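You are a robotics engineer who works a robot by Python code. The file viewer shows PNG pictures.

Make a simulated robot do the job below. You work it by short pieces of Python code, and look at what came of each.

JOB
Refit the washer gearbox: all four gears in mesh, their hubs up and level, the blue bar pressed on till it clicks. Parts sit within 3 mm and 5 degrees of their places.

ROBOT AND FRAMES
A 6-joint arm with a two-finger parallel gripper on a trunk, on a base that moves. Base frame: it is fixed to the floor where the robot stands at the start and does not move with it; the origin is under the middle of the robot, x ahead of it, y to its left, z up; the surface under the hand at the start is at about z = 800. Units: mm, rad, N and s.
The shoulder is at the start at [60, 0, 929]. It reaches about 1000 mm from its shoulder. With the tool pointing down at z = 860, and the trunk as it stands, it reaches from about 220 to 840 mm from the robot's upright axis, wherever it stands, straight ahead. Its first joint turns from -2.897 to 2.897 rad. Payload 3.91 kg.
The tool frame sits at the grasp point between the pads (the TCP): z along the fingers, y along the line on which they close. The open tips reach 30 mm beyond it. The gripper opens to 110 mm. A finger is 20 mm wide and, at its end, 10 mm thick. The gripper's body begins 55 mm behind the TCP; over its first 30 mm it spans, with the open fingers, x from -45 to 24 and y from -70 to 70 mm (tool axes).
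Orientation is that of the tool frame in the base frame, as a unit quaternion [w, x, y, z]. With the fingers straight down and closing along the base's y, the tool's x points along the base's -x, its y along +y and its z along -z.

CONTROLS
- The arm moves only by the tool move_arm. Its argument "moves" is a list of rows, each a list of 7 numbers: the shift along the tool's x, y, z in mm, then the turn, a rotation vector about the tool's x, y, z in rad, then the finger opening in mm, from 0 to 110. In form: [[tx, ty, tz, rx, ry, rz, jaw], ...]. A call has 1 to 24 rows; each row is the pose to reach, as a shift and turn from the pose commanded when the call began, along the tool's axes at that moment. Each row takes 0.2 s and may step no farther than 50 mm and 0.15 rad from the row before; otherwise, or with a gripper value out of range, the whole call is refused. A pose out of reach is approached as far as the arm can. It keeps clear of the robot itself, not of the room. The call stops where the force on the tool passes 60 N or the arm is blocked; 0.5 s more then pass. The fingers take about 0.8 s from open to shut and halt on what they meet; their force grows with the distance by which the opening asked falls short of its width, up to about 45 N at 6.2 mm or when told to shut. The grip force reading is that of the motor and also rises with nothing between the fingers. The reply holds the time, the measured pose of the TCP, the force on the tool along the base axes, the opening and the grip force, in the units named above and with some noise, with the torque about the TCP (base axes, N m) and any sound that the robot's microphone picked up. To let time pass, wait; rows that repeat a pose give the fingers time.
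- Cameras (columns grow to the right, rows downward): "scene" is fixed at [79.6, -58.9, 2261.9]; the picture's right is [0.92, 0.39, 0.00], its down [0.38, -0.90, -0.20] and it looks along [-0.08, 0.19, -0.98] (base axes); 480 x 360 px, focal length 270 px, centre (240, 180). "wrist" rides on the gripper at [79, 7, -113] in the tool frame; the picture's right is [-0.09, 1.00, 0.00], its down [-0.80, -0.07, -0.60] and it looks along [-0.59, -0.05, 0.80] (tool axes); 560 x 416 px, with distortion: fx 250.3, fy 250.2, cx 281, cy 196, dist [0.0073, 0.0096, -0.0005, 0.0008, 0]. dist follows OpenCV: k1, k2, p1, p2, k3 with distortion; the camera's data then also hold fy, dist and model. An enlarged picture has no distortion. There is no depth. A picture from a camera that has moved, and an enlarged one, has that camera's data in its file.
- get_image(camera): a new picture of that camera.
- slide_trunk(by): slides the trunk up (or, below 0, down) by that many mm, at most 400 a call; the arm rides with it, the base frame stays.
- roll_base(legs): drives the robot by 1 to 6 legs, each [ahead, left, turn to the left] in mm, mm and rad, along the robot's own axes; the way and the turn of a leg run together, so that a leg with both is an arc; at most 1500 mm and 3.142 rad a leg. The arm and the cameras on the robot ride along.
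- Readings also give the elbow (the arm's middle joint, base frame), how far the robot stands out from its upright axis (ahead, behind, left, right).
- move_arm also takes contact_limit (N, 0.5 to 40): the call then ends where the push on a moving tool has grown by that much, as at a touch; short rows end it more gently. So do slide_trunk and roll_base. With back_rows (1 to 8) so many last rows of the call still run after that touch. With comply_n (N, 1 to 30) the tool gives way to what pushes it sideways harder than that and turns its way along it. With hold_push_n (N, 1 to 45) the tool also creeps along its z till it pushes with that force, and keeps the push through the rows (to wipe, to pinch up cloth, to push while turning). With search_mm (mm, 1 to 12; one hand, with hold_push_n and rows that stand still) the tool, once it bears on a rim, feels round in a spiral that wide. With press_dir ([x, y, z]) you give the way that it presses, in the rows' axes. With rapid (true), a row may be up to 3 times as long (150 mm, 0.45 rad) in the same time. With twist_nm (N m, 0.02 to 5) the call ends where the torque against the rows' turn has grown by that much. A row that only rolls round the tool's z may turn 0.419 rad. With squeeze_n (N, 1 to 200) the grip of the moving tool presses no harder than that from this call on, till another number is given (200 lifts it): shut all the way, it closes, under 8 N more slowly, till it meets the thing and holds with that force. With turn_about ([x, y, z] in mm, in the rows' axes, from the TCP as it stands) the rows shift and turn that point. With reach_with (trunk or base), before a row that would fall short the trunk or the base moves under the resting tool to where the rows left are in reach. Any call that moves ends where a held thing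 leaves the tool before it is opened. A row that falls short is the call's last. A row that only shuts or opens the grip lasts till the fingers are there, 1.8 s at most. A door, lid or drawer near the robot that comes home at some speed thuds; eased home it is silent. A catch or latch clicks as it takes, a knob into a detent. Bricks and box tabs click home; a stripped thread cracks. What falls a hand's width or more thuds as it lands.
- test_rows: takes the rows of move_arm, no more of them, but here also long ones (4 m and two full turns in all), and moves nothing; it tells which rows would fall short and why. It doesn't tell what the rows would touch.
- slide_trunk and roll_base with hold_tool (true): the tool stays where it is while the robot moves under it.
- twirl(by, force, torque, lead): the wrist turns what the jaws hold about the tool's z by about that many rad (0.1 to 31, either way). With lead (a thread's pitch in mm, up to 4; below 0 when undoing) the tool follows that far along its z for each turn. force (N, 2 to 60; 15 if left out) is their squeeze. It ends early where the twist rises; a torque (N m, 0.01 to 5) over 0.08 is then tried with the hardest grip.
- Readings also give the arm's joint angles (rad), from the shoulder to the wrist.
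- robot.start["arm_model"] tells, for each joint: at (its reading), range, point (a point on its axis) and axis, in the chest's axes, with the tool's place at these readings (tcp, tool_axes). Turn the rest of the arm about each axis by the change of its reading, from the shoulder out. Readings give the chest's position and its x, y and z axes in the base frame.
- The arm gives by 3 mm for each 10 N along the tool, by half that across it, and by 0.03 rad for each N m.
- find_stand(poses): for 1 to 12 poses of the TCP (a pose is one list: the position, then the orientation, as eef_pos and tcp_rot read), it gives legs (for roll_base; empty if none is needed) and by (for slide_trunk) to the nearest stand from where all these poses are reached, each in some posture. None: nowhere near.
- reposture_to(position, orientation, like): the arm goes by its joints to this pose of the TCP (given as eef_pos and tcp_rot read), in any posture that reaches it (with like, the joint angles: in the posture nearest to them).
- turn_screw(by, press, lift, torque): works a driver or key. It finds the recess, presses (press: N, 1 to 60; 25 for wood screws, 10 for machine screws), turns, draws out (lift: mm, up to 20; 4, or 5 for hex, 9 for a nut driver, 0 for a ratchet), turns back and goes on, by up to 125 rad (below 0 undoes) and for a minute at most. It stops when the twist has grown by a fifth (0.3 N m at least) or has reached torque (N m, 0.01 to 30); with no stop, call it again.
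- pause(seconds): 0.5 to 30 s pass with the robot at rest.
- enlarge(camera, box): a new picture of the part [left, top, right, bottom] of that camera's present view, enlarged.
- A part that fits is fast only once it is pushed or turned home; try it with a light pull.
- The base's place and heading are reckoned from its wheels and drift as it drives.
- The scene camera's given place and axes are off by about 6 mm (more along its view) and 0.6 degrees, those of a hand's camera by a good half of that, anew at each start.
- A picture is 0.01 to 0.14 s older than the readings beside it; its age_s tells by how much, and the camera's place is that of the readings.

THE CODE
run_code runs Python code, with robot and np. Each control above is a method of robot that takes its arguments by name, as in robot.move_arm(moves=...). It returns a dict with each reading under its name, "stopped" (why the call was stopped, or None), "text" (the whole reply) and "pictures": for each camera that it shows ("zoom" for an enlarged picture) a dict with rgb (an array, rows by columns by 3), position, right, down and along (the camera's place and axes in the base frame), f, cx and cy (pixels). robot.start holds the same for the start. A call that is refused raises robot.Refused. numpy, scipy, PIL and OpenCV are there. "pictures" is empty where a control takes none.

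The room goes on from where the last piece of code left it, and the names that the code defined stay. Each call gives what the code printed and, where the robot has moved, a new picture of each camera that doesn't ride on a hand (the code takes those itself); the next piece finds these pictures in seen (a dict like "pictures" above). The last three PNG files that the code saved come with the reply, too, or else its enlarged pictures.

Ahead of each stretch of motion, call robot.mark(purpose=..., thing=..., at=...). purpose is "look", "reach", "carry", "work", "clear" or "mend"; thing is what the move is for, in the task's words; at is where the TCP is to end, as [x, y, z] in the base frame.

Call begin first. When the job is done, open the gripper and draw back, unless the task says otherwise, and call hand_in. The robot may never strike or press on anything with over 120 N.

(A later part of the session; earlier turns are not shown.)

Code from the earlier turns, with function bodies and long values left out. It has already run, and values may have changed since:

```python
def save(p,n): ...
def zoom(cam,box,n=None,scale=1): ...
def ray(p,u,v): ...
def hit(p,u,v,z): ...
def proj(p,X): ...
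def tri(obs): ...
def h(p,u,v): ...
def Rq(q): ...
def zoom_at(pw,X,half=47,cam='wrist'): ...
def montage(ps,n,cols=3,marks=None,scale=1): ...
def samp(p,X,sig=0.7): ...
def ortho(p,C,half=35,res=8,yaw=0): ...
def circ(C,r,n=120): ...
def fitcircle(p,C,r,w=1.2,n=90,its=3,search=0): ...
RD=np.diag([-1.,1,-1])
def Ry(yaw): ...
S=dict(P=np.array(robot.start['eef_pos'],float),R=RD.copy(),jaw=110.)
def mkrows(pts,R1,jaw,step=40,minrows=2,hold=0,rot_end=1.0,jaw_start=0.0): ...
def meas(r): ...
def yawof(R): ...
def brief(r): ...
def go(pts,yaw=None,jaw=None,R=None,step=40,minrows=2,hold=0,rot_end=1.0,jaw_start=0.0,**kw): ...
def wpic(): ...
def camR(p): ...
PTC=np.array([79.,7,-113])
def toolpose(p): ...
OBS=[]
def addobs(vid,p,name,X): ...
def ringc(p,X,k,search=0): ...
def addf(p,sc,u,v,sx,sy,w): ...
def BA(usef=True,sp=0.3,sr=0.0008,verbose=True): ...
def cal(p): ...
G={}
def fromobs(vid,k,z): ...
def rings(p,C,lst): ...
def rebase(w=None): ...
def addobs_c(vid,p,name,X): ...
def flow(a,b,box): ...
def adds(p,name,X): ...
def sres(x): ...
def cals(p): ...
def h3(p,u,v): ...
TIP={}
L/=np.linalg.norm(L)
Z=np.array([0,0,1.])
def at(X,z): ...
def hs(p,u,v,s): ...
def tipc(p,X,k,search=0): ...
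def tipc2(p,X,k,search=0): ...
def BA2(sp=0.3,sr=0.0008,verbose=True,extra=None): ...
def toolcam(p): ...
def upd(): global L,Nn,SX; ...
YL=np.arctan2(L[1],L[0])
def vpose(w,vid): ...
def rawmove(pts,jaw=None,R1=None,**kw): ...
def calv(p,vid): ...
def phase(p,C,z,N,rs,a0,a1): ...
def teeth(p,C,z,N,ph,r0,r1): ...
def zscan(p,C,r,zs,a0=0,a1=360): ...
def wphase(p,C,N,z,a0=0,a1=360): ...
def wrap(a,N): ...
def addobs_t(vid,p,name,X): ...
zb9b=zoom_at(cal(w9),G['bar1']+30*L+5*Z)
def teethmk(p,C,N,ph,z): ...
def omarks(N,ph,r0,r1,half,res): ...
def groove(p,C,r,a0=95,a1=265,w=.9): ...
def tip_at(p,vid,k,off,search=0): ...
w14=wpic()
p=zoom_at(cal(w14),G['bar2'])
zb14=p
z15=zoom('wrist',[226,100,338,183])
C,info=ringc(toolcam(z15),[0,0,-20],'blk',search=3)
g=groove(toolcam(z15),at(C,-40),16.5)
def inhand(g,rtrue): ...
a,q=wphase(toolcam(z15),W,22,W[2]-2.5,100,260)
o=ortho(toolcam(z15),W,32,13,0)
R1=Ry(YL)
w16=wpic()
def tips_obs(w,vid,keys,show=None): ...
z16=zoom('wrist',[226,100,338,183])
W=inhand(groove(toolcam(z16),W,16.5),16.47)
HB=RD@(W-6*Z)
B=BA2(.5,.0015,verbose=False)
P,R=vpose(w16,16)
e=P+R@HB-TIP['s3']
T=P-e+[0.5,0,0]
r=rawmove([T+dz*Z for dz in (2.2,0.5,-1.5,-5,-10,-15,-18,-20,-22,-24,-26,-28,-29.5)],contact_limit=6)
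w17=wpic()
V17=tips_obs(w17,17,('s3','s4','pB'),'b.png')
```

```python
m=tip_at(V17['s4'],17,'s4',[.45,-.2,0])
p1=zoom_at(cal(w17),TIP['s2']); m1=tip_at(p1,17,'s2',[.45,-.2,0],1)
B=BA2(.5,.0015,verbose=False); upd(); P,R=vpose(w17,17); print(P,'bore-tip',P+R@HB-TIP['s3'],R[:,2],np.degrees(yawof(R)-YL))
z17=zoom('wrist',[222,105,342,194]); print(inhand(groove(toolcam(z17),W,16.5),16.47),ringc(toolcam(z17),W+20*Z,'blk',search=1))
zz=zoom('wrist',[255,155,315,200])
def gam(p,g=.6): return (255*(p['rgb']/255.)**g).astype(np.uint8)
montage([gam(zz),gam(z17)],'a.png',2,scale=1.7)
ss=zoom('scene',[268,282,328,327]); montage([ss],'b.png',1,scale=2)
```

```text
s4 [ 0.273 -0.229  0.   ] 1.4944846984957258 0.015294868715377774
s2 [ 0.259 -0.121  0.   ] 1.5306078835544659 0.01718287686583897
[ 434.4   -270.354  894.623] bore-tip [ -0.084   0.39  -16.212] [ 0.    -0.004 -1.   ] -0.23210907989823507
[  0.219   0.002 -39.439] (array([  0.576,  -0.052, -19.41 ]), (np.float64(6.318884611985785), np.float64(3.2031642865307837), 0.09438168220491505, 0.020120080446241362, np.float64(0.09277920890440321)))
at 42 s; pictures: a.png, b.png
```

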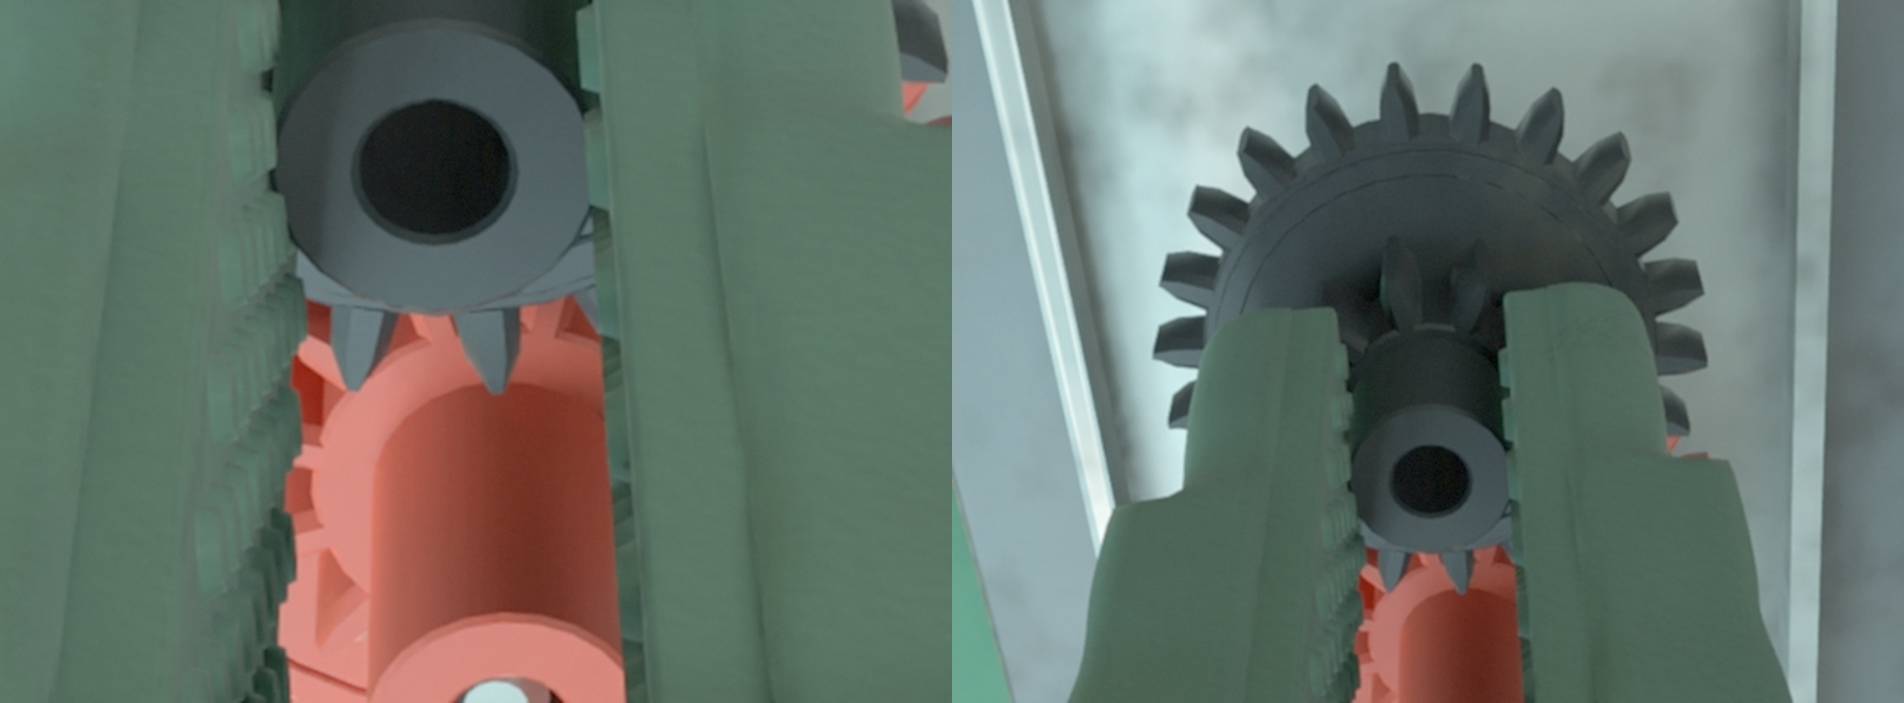

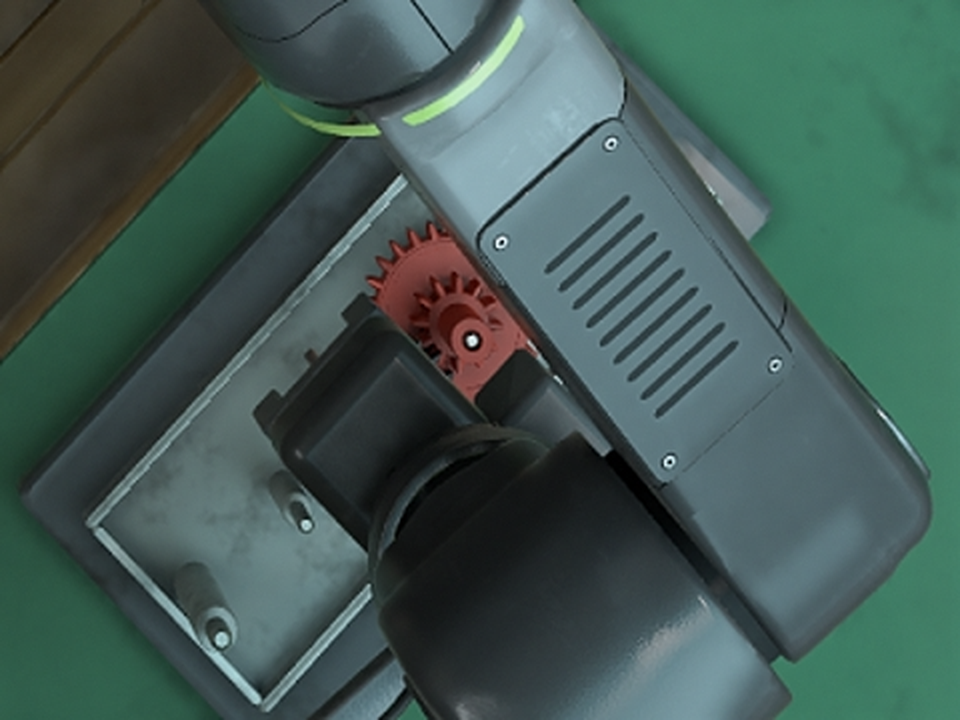

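```python
S['P']=P.copy(); T=P+[0.05,-0.8,0]
r=rawmove([T-dz*Z for dz in (0.3,1.5,3,4.5,6,7.5,9,10.5,12,13)],contact_limit=6)
w18=wpic(); V18=tips_obs(w18,18,('s3','s4'),'b.png')
z18=zoom('wrist',[222,105,342,194]); print(inhand(groove(toolcam(z18),W,16.5),16.47))
zz=zoom('wrist',[255,155,315,200]); montage([gam(zz),gam(z18)],'a.png',2,scale=1.7)
if any(o[0]==18 for o in OBS):
    B=BA2(.5,.0015,verbose=False); upd(); P,R=vpose(w18,18); print(P,'bore-tip',P+R@HB-TIP['s3'],R[:,2],np.degrees(yawof(R)-YL))
```

```text
t 44.9 pos [ 433.6 -273.3  886.1] cmd [ 433.6 -273.3  886.1] yaw 67.98 z [-0.001 -0.006 -1.   ] F [-0.5, -0.6, 0.3] M [-0.06, -0.01, 0.01] w 12.4 25.9 stop stopped in row 10: the force on the tool changed by as much as was asked; the commanded pose now lies on the row's line, as far along as the tool got
s3 [ 0.387 -0.309  0.   ] 1.54 0.012 True
s4 [ 0.316 -0.318  0.   ] 1.495 0.011 True
[  0.266  -0.007 -39.577]
[ 434.45  -270.636  886.77 ] bore-tip [ -0.072   0.333 -24.058] [ 0.  0. -1.] -0.21147679617631623
at 45 s; pictures: scene, b.png, a.png
```

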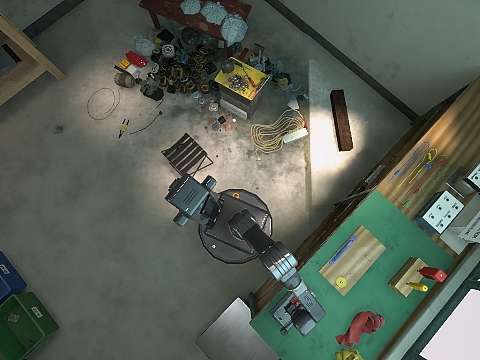

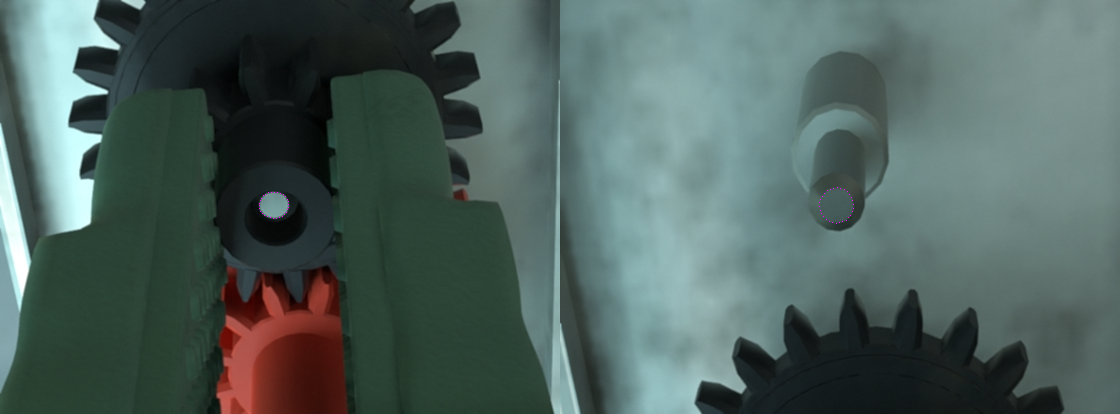

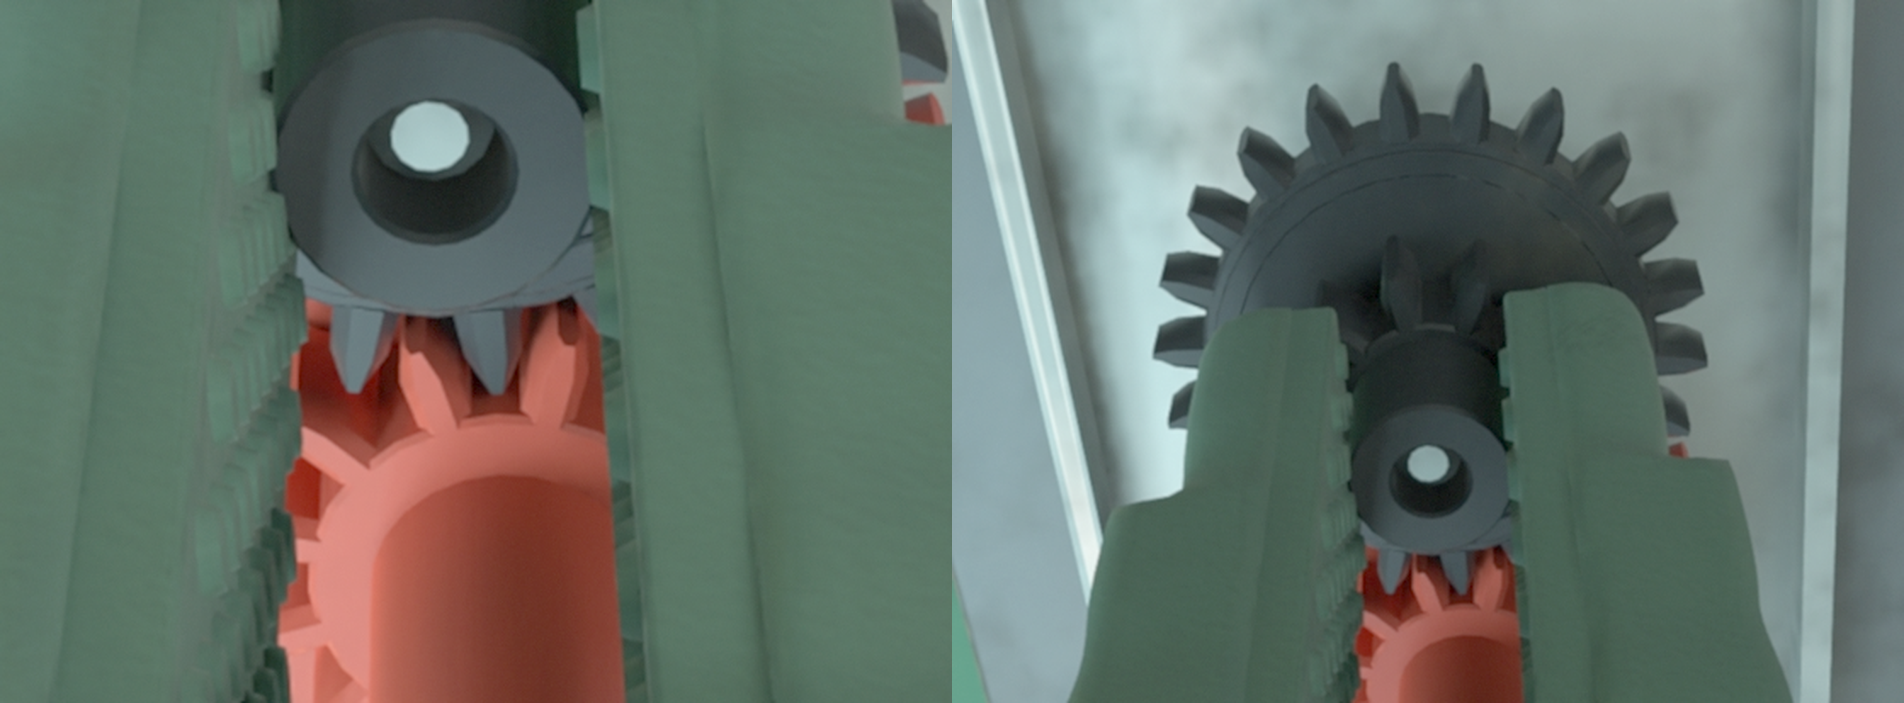

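```python
S['P']=vpose(w18,18)[0]
robot.mark(purpose='clear',thing='black gear',at=(S['P']+40*Z).tolist())
r=rawmove([S['P']],jaw=28)
w19=wpic(); V19=tips_obs(w19,19,('s2','s3','s4'))
B=BA2(.5,.0015,verbose=False); upd(); print(vpose(w19,19)[0])
z19=zoom('wrist',[222,105,342,194])
C,info=ringc(calv(z19,19),TIP['s3']+1*Z,'blk',search=1); print(C-TIP['s3'],np.array(info))
Cg,rg,e=groove(calv(z19,19),at(C,C[2]-20),16.5,165,335); print(Cg-TIP['s3'],rg,e)
o=ortho(calv(z19,19),at(TIP['s3'],C[2]-12.5),20,20,YL)
montage([gam(z19),gam({'rgb':o})],'a.png',2,[None,omarks(10,180+10,7.3,12,20,20)],scale=1.2)
```

```text
t 45.6 pos [ 434.  -271.5  885.9] cmd [ 434.45  -270.636  886.77 ] yaw 67.98 z [-0.001 -0.003 -1.   ] F [1.0, 1.1, 0.2] M [-0.02, 0.03, 0.0] w 28.0 0.2 stop None
s2 [-0.644  0.328  0.   ] 1.536 0.013 True
s3 [-0.648  0.019  0.   ] 1.538 0.013 True
s4 [-0.671 -0.096  0.   ] 1.494 0.014 True
[ 433.729 -270.708  885.82 ]
[0.039 0.973 1.   ] [6.332 3.157 0.073 0.058 0.058]
[ -0.209   0.596 -19.   ] 16.576232978761265 0.0227408707625969
at 46 s; pictures: scene, a.png
```

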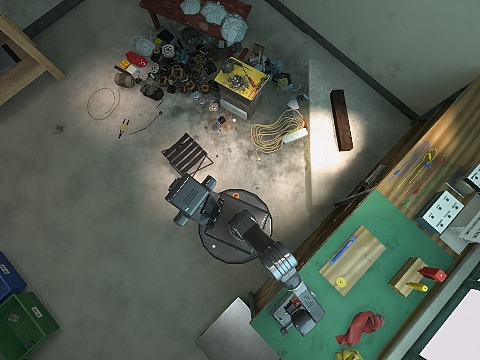

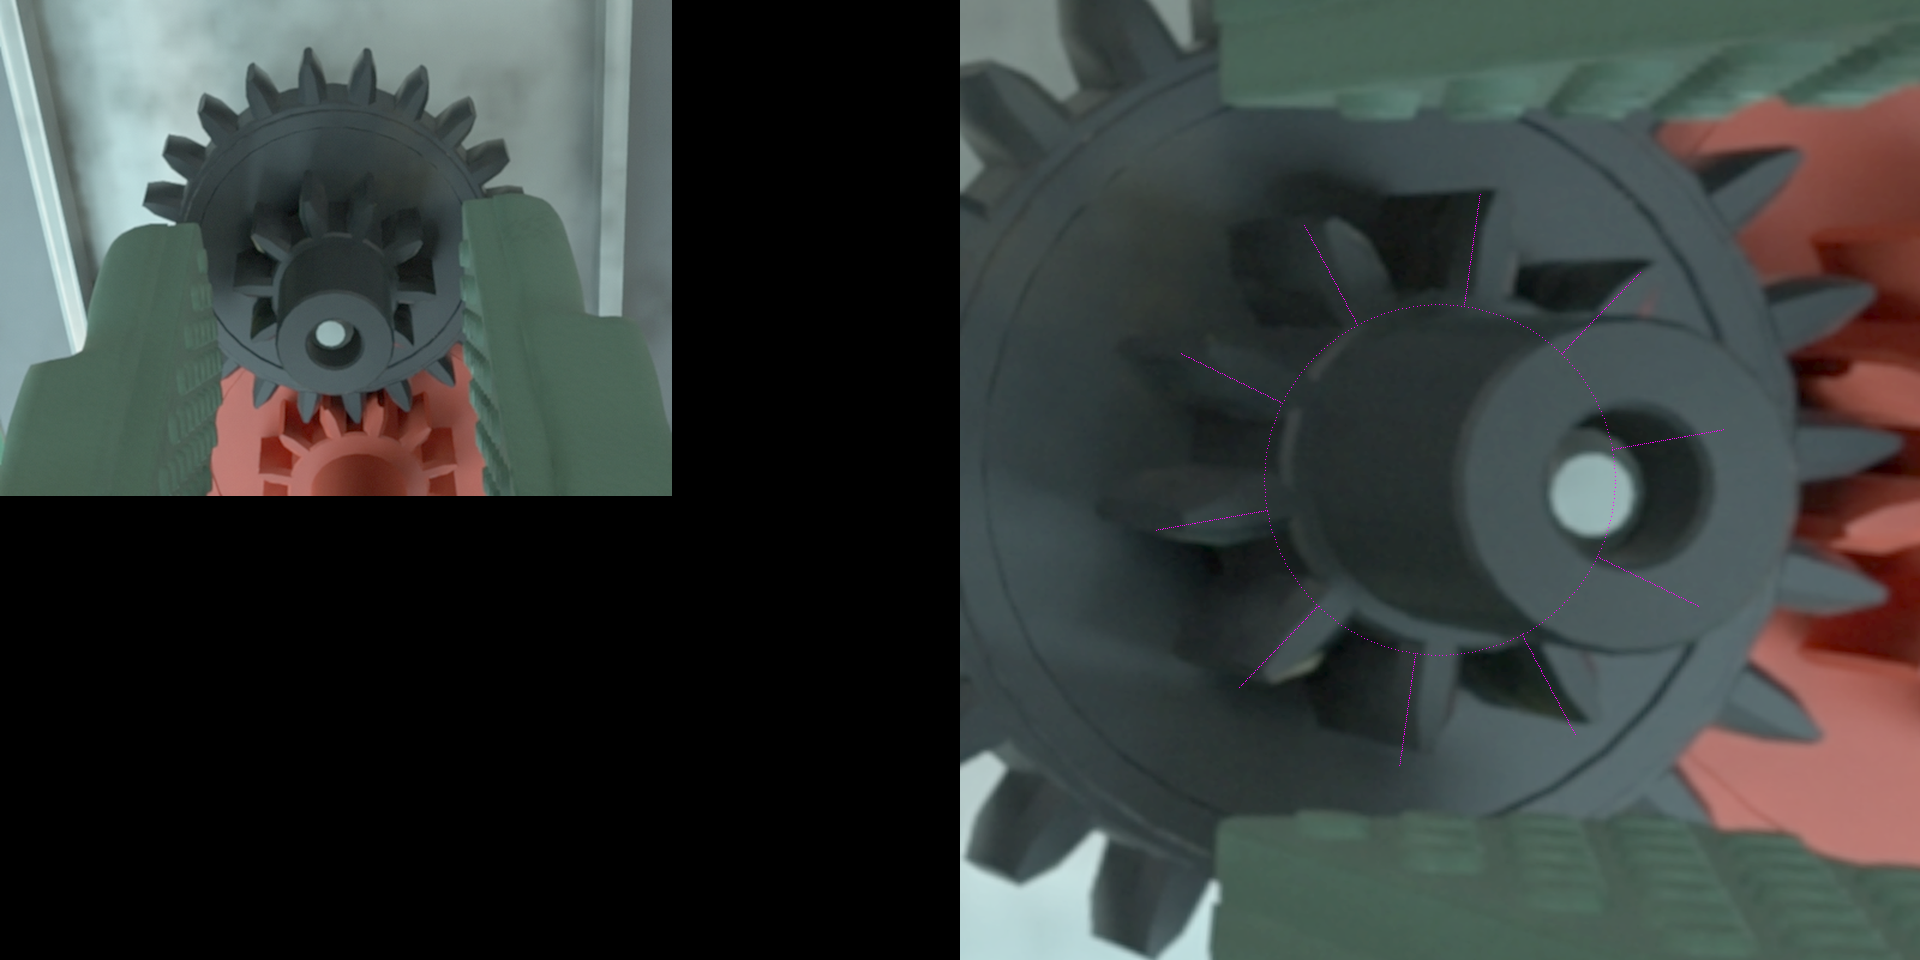

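```python
print(G['yel'])
S['P']=vpose(w19,19)[0]
T=at(G['yel'],850.7); P=S['P'].copy()
robot.mark(purpose='reach',thing='yellow gear',at=T.tolist())
r=go([at(P,908),at(P+(T-P)*.14,932),at(P+(T-P)*.55,935),at(P+(T-P)*.95,897),at(T,873),T],yaw=YL-np.radians(4.8),jaw=28,step=28,rot_end=.7)
w20=wpic(); P,R=toolpose(w20); print(P)
z20=zoom('wrist',[222,96,342,185]); C,info=ringc(toolcam(z20),[0,0,-20.5],'yel',search=3); g=groove(toolcam(z20),at(C,-32.5),22.5); print('hub',C,np.array(info),g,inhand(g,22.47))
montage([w20,z20],'a.png',2,[None,proj(toolcam(z20),circ(C,6.5))],scale=1.5)
```

```text
[627.839 -63.591 830.139]
t 49.4 pos [626.2 -64.6 850.7] cmd [627.839 -63.591 850.7  ] yaw 63.60 z [-0.003  0.001 -1.   ] F [0.8, -0.4, 0.1] M [-0.01, 0.03, 0.01] w 28.0 0.0 stop None
[627.038 -62.474 850.412]
hub [ -0.375  -1.568 -20.5  ] [6.387 2.95  0.115 0.02  0.164] (array([ -0.443,  -1.475, -32.5  ]), np.float64(22.577965071239323), 0.02738105354217879) [ -0.799  -1.439 -31.798]
at 49 s; pictures: scene, a.png
```

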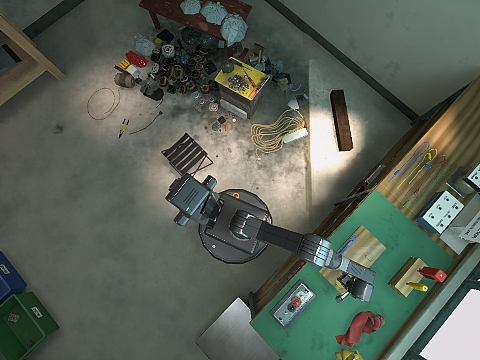

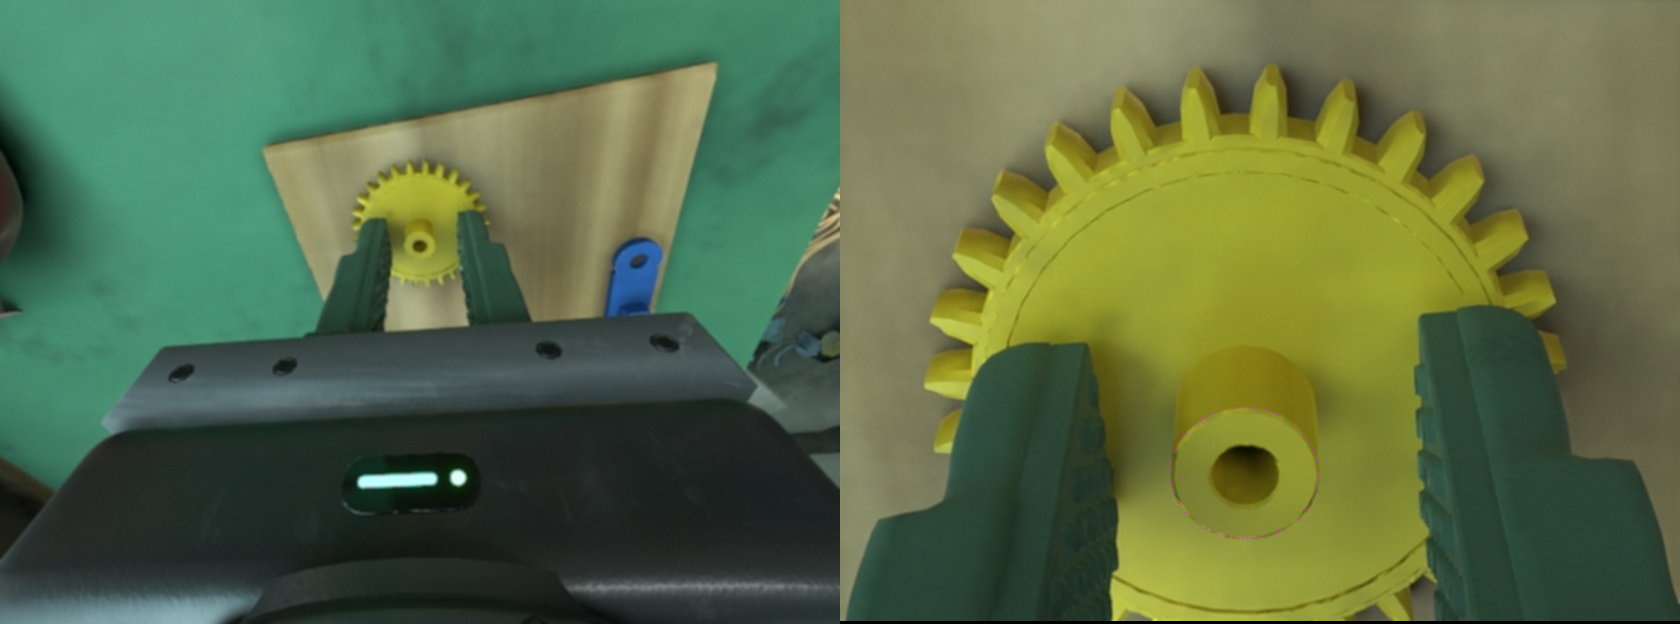

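```python
zb20=zoom_at(cal(w20),G['bar1']+12*L)
d=np.array([.5,-1.2,0])
r=robot.move_arm(moves=[d.tolist()+[0,0,0,24],d.tolist()+[0,0,0,0]],squeeze_n=30); S['P']=S['P']+S['R']@d; S['jaw']=0; brief(r)
z21=zoom('wrist',[222,100,342,189]); C,info=ringc(toolcam(z21),[0,0,-20],'yel',search=3); g=groove(toolcam(z21),at(C,-32),22.5); print('hub',C,np.array(info),g)
W=inhand(g,22.49); print('wheel top',W, toolpose(z21)[0],S['P'])
a,q=wphase(toolcam(z21),W,28,W[2]-2.5,100,260); print('phase',a,q)
o=ortho(toolcam(z21),W,32,13,0)
montage([z21,o],'a.png',2,[None,omarks(28,a,25.3,30,32,13)]); montage([zb20,zb9b,zb14],'b.png',3)
```

```text
t 50.7 pos [626.6 -64.8 850.2] cmd [628.688 -64.576 850.7  ] yaw 63.50 z [-0.002  0.003 -1.   ] F [-1.0, -0.1, 0.5] M [0.01, -0.03, -0.03] w 11.9 25.7 stop None
hub [  1.117  -0.019 -20.   ] [6.516 2.962 0.039 0.042 0.024] (array([  0.972,  -0.056, -32.   ]), np.float64(22.55429626961101), 0.02073193403943563)
wheel top [  0.756  -0.038 -31.583] [628.224 -64.747 850.016] [628.688 -64.576 850.7  ]
phase 3.1106413062223055 0.6250461884743717
at 51 s; pictures: scene, a.png, b.png
```

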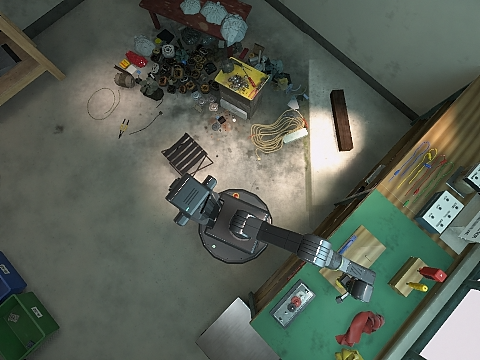

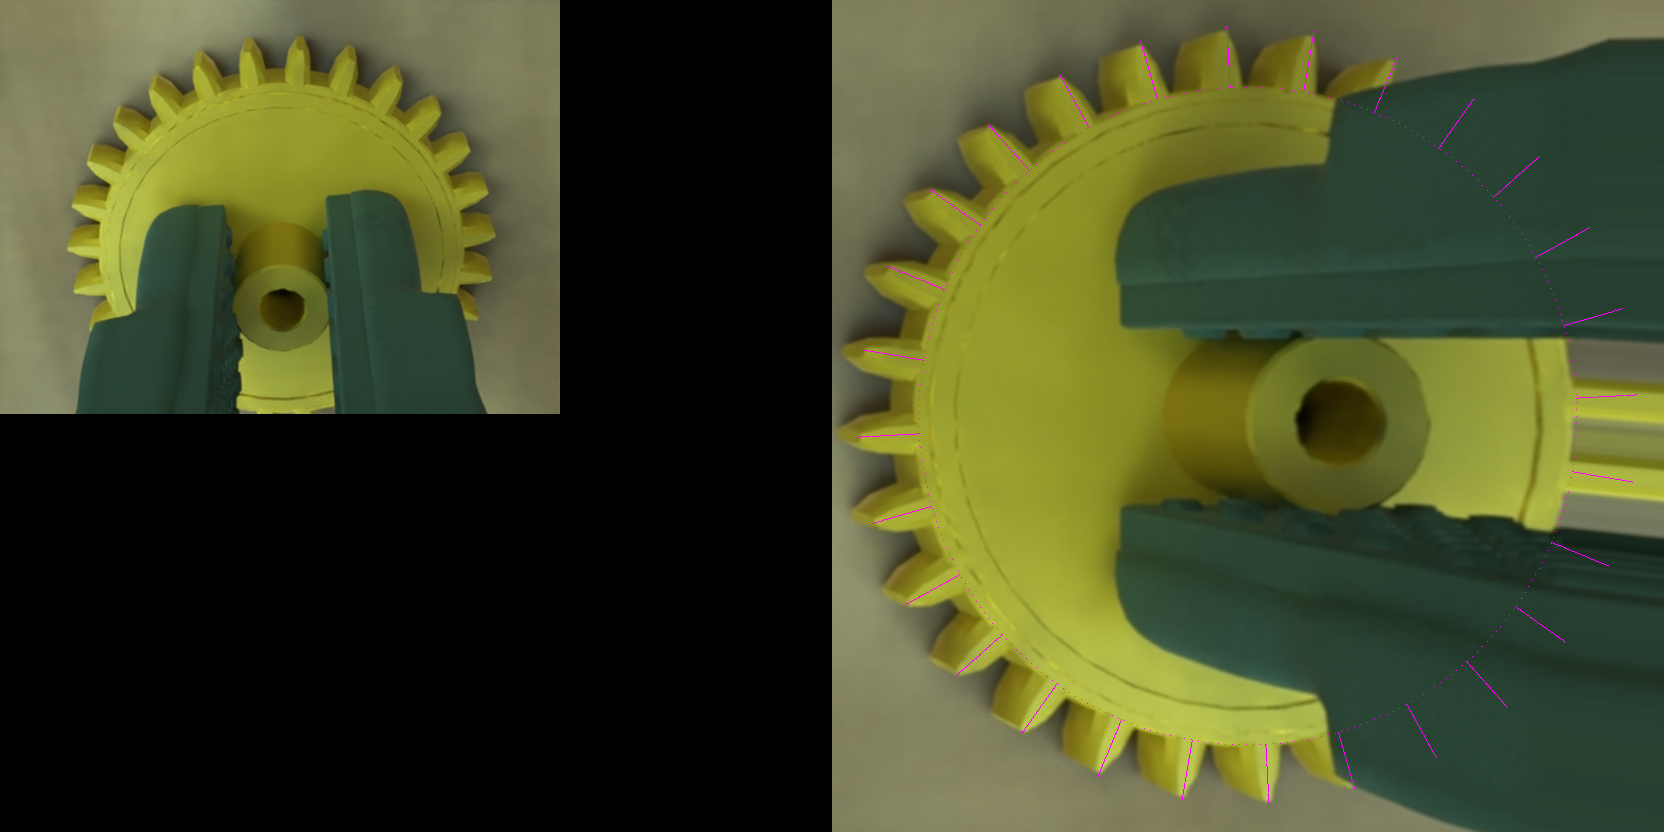

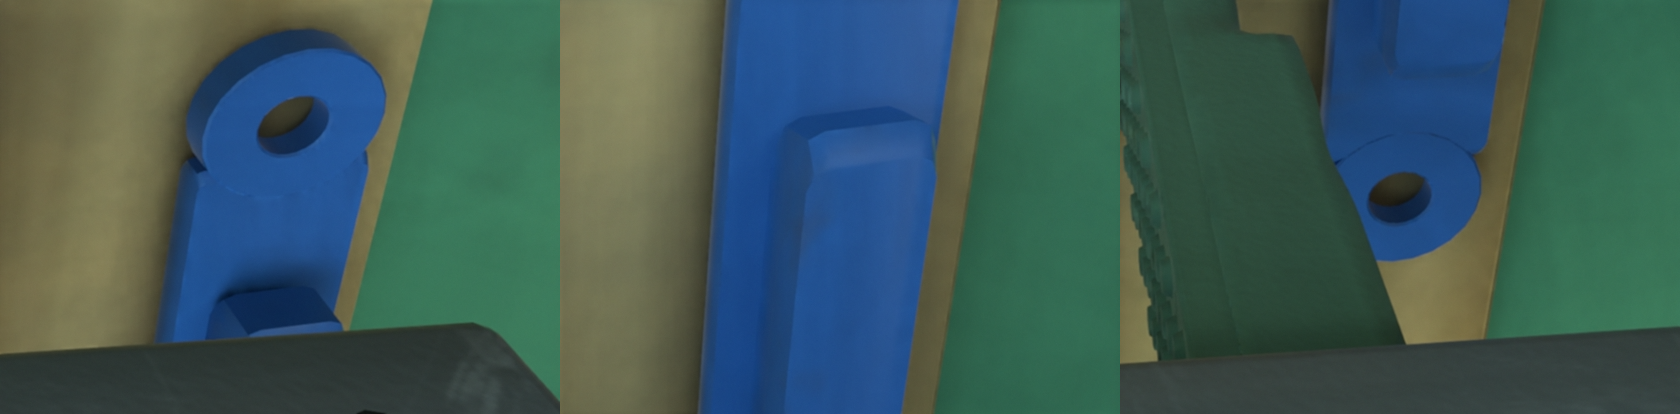

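```python
HB=RD@(W-6*Z); R1=Ry(YL+np.radians(.3))
T=TIP['s4']+5.5*Z-R1@HB; P=S['P'].copy()
robot.mark(purpose='carry',thing='yellow gear',at=(T-22*Z).tolist())
r=go([at(P,875),at(P+(T-P)*.12,915),at(P+(T-P)*.55,950),at(P+(T-P)*.96,938),at(T,922),T],R=R1,step=28)
w22=wpic(); print(toolpose(w22)[0])
V22=tips_obs(w22,22,('s3','pB'),'b.png')
z22=zoom('wrist',[222,100,342,189]); W=inhand(groove(toolcam(z22),W,22.5),22.49); print(W); HB=RD@(W-6*Z)
montage([w22,z22],'a.png',2,scale=1.5)
B=BA2(.5,.0015,verbose=False); upd(); P,R=vpose(w22,22); print(B['dt'],P,'bore-tip',P+R@HB-TIP['s4'],R[:,2],np.degrees(yawof(R)-YL))
```

```text
t 54.8 pos [ 420.5 -308.3  908.2] cmd [ 419.858 -307.241  908.525] yaw 68.24 z [-0.005 -0.003 -1.   ] F [0.0, -0.4, -0.7] M [0.0, 0.03, -0.01] w 11.9 26.5 stop None
[ 420.9   -305.186  906.796]
s3 [0.452 0.249 0.   ] 1.522 0.021 True
pB [0.497 0.445 0.   ] 1.976 0.013 True
[  0.751  -0.03  -31.565]
[-4.171 -0.987 -1.307] [ 420.464 -305.528  906.926] bore-tip [0.504 1.67  3.973] [-0.001  0.    -1.   ] 0.06789680884281213
at 55 s; pictures: scene, b.png, a.png
```

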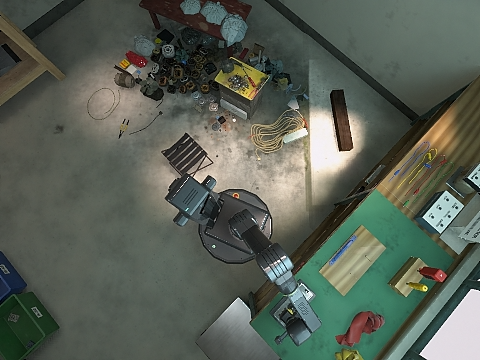

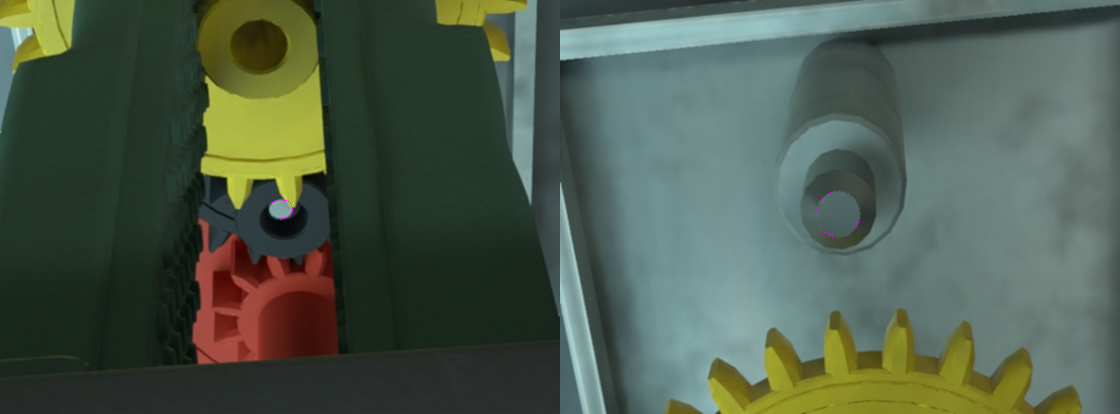

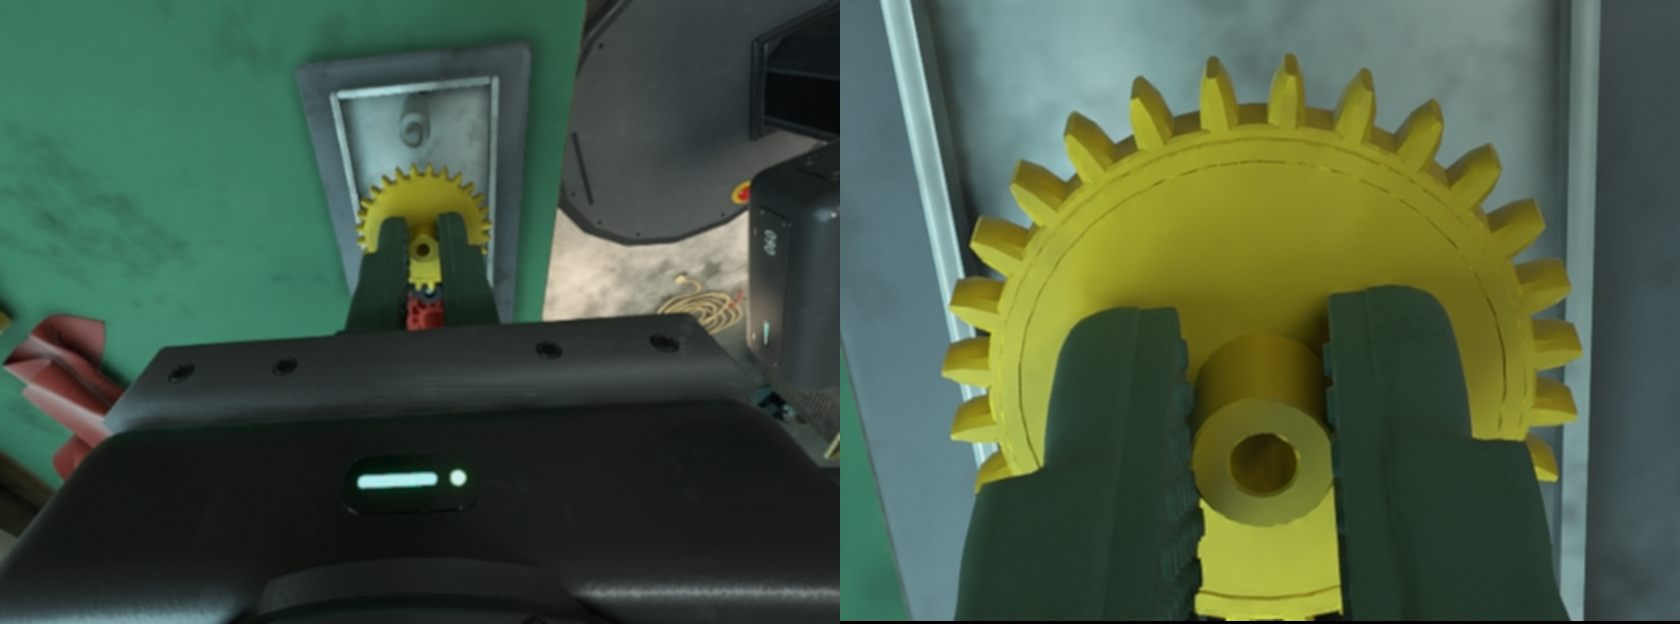

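```python
P,R=vpose(w22,22); S['P']=P.copy(); e=P+R@HB-TIP['s4']; T=P-e+[0.15,-0.5,0]
r=rawmove([T+dz*Z for dz in (2.5,0.7,-1.5,-4,-7,-9.5,-11.5,-13.5,-15.5,-17.5,-19.5,-21.5)],contact_limit=6)
w23=wpic(); V23=tips_obs(w23,23,('s4','pB'),'b.png')
z23=zoom('wrist',[218,108,346,203]); print(inhand(groove(toolcam(z23),W,22.5),22.49))
zz=zoom('wrist',[255,170,315,215]); montage([gam(zz),z23],'a.png',2,scale=1.7)
if any(o[0]==23 for o in OBS):
    B=BA2(.5,.0015,verbose=False); upd(); P,R=vpose(w23,23); print(P,'bore-tip',P+R@HB-TIP['s4'],R[:,2],np.degrees(yawof(R)-YL))
```

```text
t 56.4 pos [ 420.2 -311.7  902.7] cmd [ 420.2 -311.7  902.7] yaw 68.24 z [-0.004 -0.001 -1.   ] F [0.7, 1.7, 2.5] M [0.07, -0.04, -0.01] w 11.9 25.3 stop stopped in row 6: the force on the tool changed by as much as was asked; the commanded pose now lies on the row's line, as far along as the tool got
s4 [-1.618  1.572  0.   ] 1.552 0.11 False
pB [0.781 0.08  0.   ] 1.901 0.139 False
[  0.771  -0.028 -31.606]
at 56 s; pictures: scene, b.png, a.png
```

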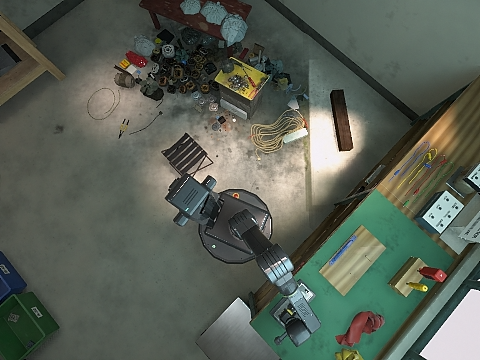

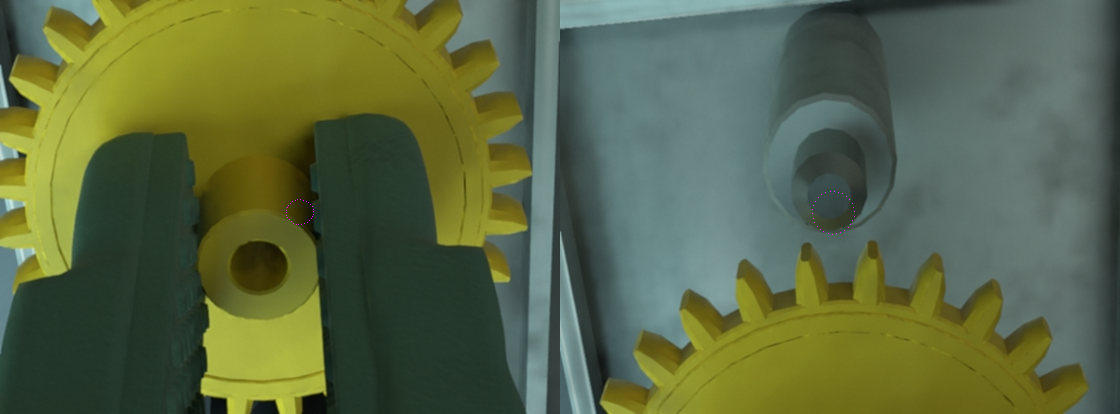

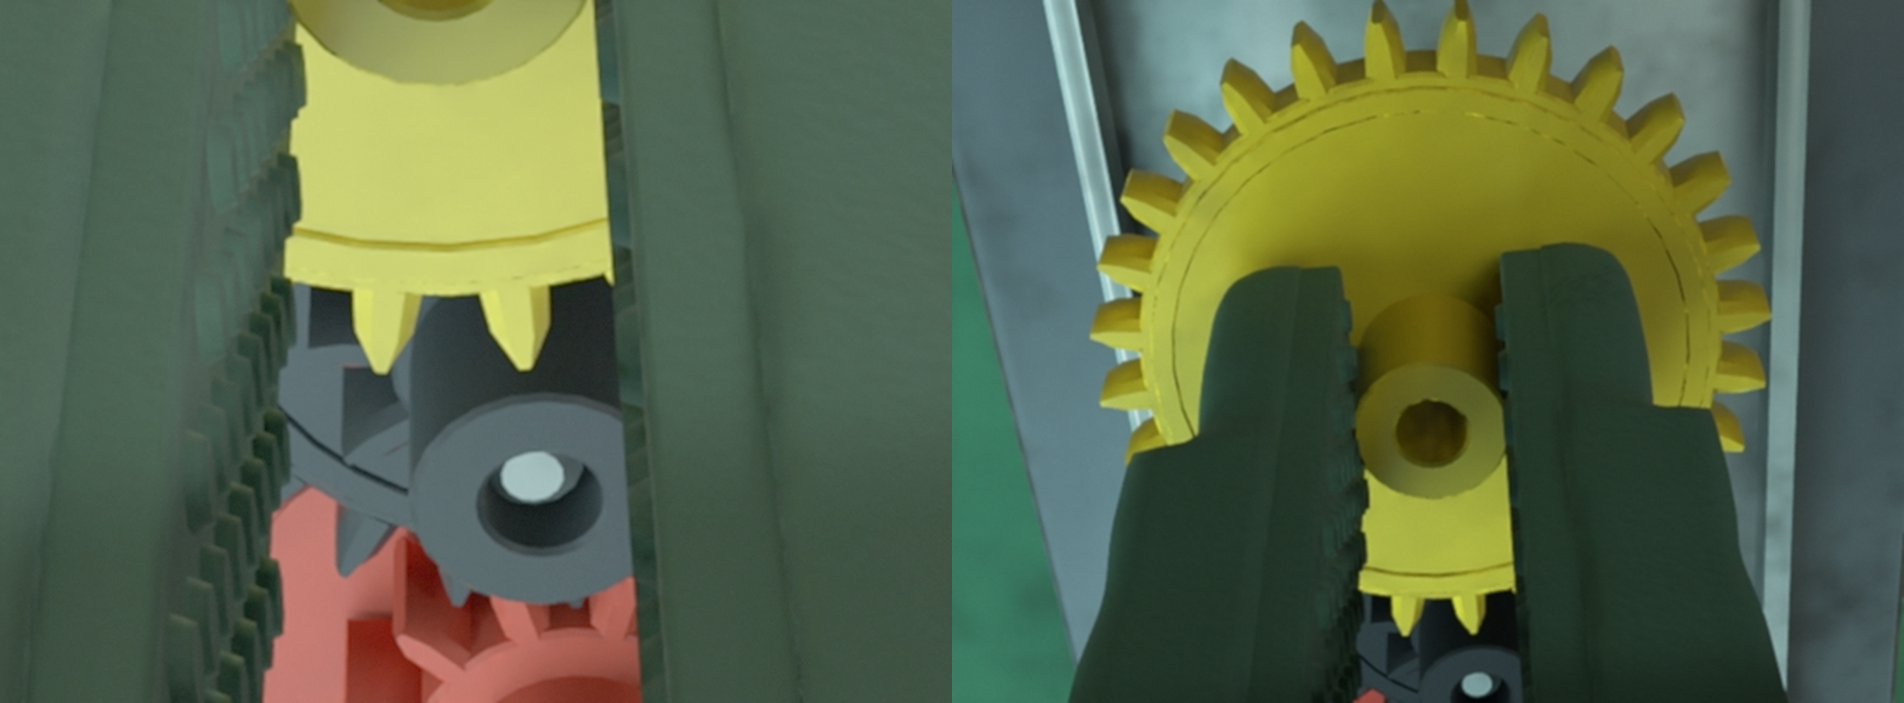

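```python
p=V23['pB']; m=tip_at(p,23,'pB',hit(cal(p),829,197,TIP['pB'][2])-TIP['pB'])
m2=tip_at(zz,23,'s3',hit(*hs(cal(zz),532,476,1.7),TIP['s3'][2])-TIP['s3'])
montage([p,zz],'a.png',2,[m,m2],scale=1.5)
B=BA2(.5,.0015,verbose=False); upd(); P,R=vpose(w23,23); print(P,'bore-tip',P+R@HB-TIP['s4'],R[:,2],np.degrees(yawof(R)-YL))
```

```text
pB [-44.589  21.955   0.   ] 1.9317583543336363 0.1010024815069035
 rejected
s3 [ 0.391 -1.448  0.   ] 1.5074633086616038 0.016239391135273618
[ 420.736 -309.799  903.11 ] bore-tip [ 0.623 -2.398  0.232] [-0.004  0.003 -1.   ] 0.0976264818470966
at 56 s; pictures: a.png
```

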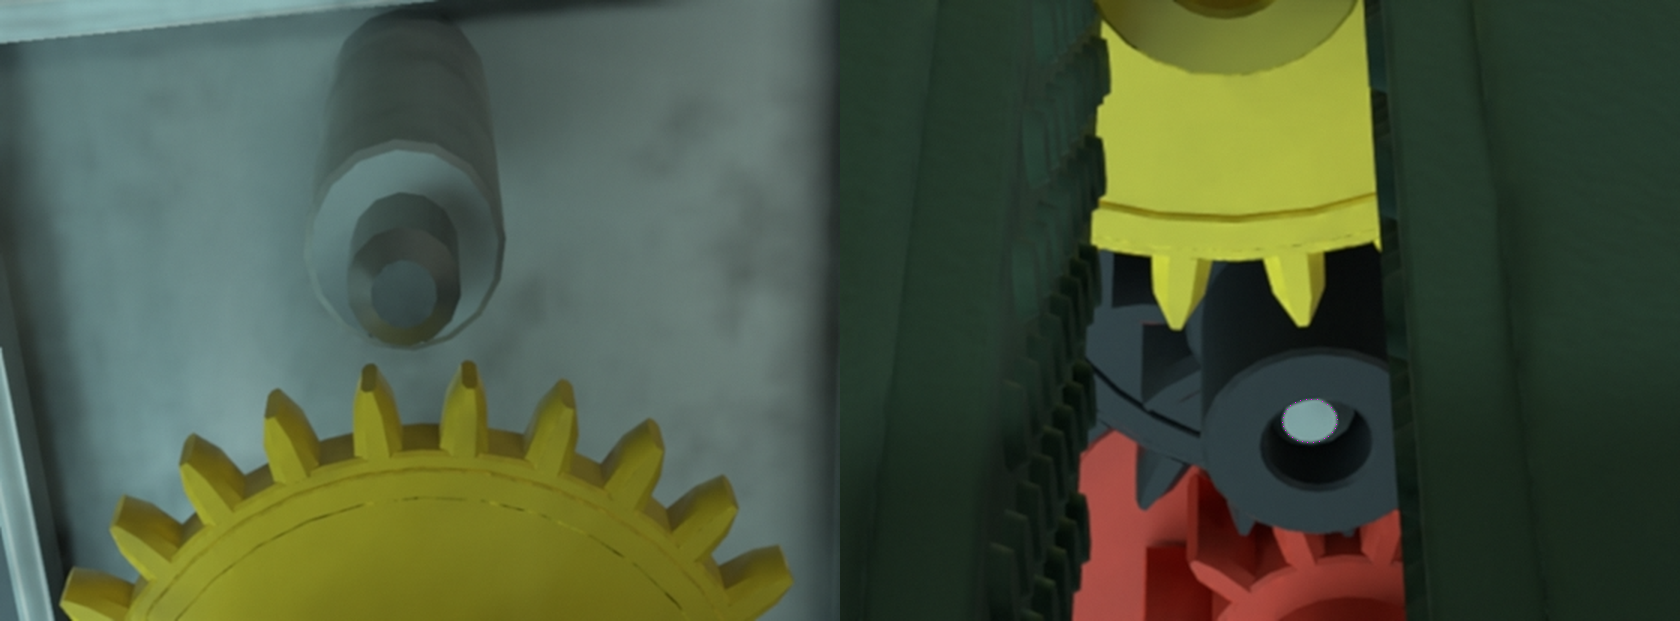

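```python
m=tip_at(p,23,'pB',hit(cal(p),269,196,TIP['pB'][2])-TIP['pB'])
B=BA2(.5,.0015,verbose=False); upd(); P,R=vpose(w23,23); print(P,'bore-tip',P+R@HB-TIP['s4'],R[:,2],np.degrees(yawof(R)-YL))
P2,R2=vpose(w22,22); print(P2,'bore-tip',P2+R2@HB-TIP['s4'],R2[:,2])
print([ (q['position'].tolist(),q['age_s']) for q in (w22,V22['s3'],V22['pB'],z22,w23,V23['pB'],zz)])
print(r['text'])
for k,v in B['V'].items(): print(k,v)
```

```text
pB [ 0.414 -1.262  0.   ] 1.9707890478118997 0.019197917397831832
[ 420.78  -309.559  902.875] bore-tip [ 0.668 -2.157 -0.044] [-0.004  0.003 -1.   ] 0.059216531139439414
[ 420.499 -305.674  906.956] bore-tip [0.49  1.631 4.036] [-0.001  0.    -1.   ]
[([385.2, -376.0, 1019.8], 0.105), ([385.2, -376.0, 1019.8], 0.105), ([385.2, -376.0, 1019.8], 0.105), ([385.2, -376.0, 1019.8], 0.105), ([385.8, -381.7, 1015.7], 0.11), ([385.8, -381.7, 1015.7], 0.11), ([385.8, -381.7, 1015.7], 0.11)]
clock: 56.4
eef_pos: [420.2, -311.7, 902.7]
tcp_rot: [-0.002, -0.561, 0.828, 0.001]
ft_force: [0.7, 1.7, 2.5]
moment: [0.07, -0.04, -0.01]
gripper_width: 11.9
finger_force: 25.3
joint angles: [0.574, 0.538, 0.0, 1.529, -0.002, 1.073, -1.766]
elbow: [209.3, -95.4, 1323.3]
joints allow a turn about the tool's z of: [4.712, -1.222]
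trunk travel left (down, up): [-344.0, 196.0]
robot x, y, heading: [-1.6, 1.4, -0.002]
stands out: [512.0, 280.0, 280.0, 408.0]
chest position: [1.0, -0.6, 929.2]
chest axes: [[1.0, -0.0001, -0.0007], [0.0001, 1.0, 0.0007], [0.0007, -0.0007, 1.0]]
stopped in row 6: the force on the tool changed by as much as was asked; the commanded pose now lies on the row's line, as far along as the tool got
0 [ 0.235  0.052  0.242  0.05  -1.757 -0.622]
1 [-0.397 -0.121  0.017 -0.681  1.129  0.818]
2 [ 0.256 -0.309  0.243 -0.393 -0.175 -0.081]
3 [-0.342 -0.097 -0.139 -0.19   0.405  0.164]
5 [-0.388  0.279  0.24   0.747  0.752  0.258]
6 [ 0.336 -0.992  0.72  -0.96  -0.602 -0.303]
7 [ 0.573  0.448 -0.095  0.411 -0.545 -0.398]
8 [-0.063 -0.268 -1.331 -0.84   0.338  0.351]
9 [ 0.026  0.638 -0.503  0.602 -0.19  -0.116]
11 [ 0.356 -0.666 -0.465 -1.155 -0.396  0.13 ]
12 [ 0.004  0.568  0.737  0.998 -0.187  0.16 ]
13 [ 0.174  0.428 -0.067  0.416 -0.177 -0.003]
16 [-0.252 -1.281  0.379 -0.61   0.119  0.246]
17 [-0.149  0.034 -0.038  0.025  0.202 -0.288]
18 [-0.206  0.161 -0.092  0.087  0.297  0.527]
19 [ 0.683  0.191 -0.498 -0.518 -0.36  -1.076]
22 [-0.348 -0.483  0.179 -0.133  0.294  0.299]
23 [-0.371  1.047  0.116  0.949  0.378 -0.07 ]
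at 56 s; pictures: none, as the robot has not moved
```

```python
robot.mark(purpose='mend',thing='yellow gear',at=(TIP['s4']-R@HB-17*Z).tolist())
S['P']=P.copy(); e=P+R@HB-TIP['s4']; T=P-e+[0.05,0.1,0]
r=rawmove([P+(T-P)*.5+0.8*Z]+[T+dz*Z for dz in (0.8,0,-1.5,-4,-7,-9.5,-11.5,-13.5,-15.5,-17.5,-19.5,-21.5)],contact_limit=6)
w24=wpic(); V24=tips_obs(w24,24,('s4','pB'),'b.png')
z24=zoom('wrist',[218,108,346,203]); print(inhand(groove(toolcam(z24),W,22.5),22.49))
zz=zoom('wrist',[255,170,315,215]); montage([gam(zz),z24],'a.png',2,scale=1.7)
if any(o[0]==24 for o in OBS):
    B=BA2(.5,.0015,verbose=False); upd(); P,R=vpose(w24,24); print(P,'bore-tip',P+R@HB-TIP['s4'],R[:,2],np.degrees(yawof(R)-YL))
```

```text
t 58.3 pos [ 419.2 -308.9  901.5] cmd [ 419.2 -308.9  901.5] yaw 68.24 z [ 0.004  0.001 -1.   ] F [2.0, 0.5, 0.0] M [0.05, -0.1, 0.02] w 11.9 25.2 stop stopped in row 7: the force on the tool changed by as much as was asked; the commanded pose now lies on the row's line, as far along as the tool got
s4 [1.81  0.093 0.   ] 1.627 0.167 False
pB [-0.463  0.102  0.   ] 2.001 0.014 True
[  0.773  -0.04  -31.631]
[ 419.128 -307.748  902.151] bore-tip [-0.717 -0.385 -0.76 ] [ 0.002  0.002 -1.   ] 0.09754147119353078
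at 58 s; pictures: scene, b.png, a.png
```

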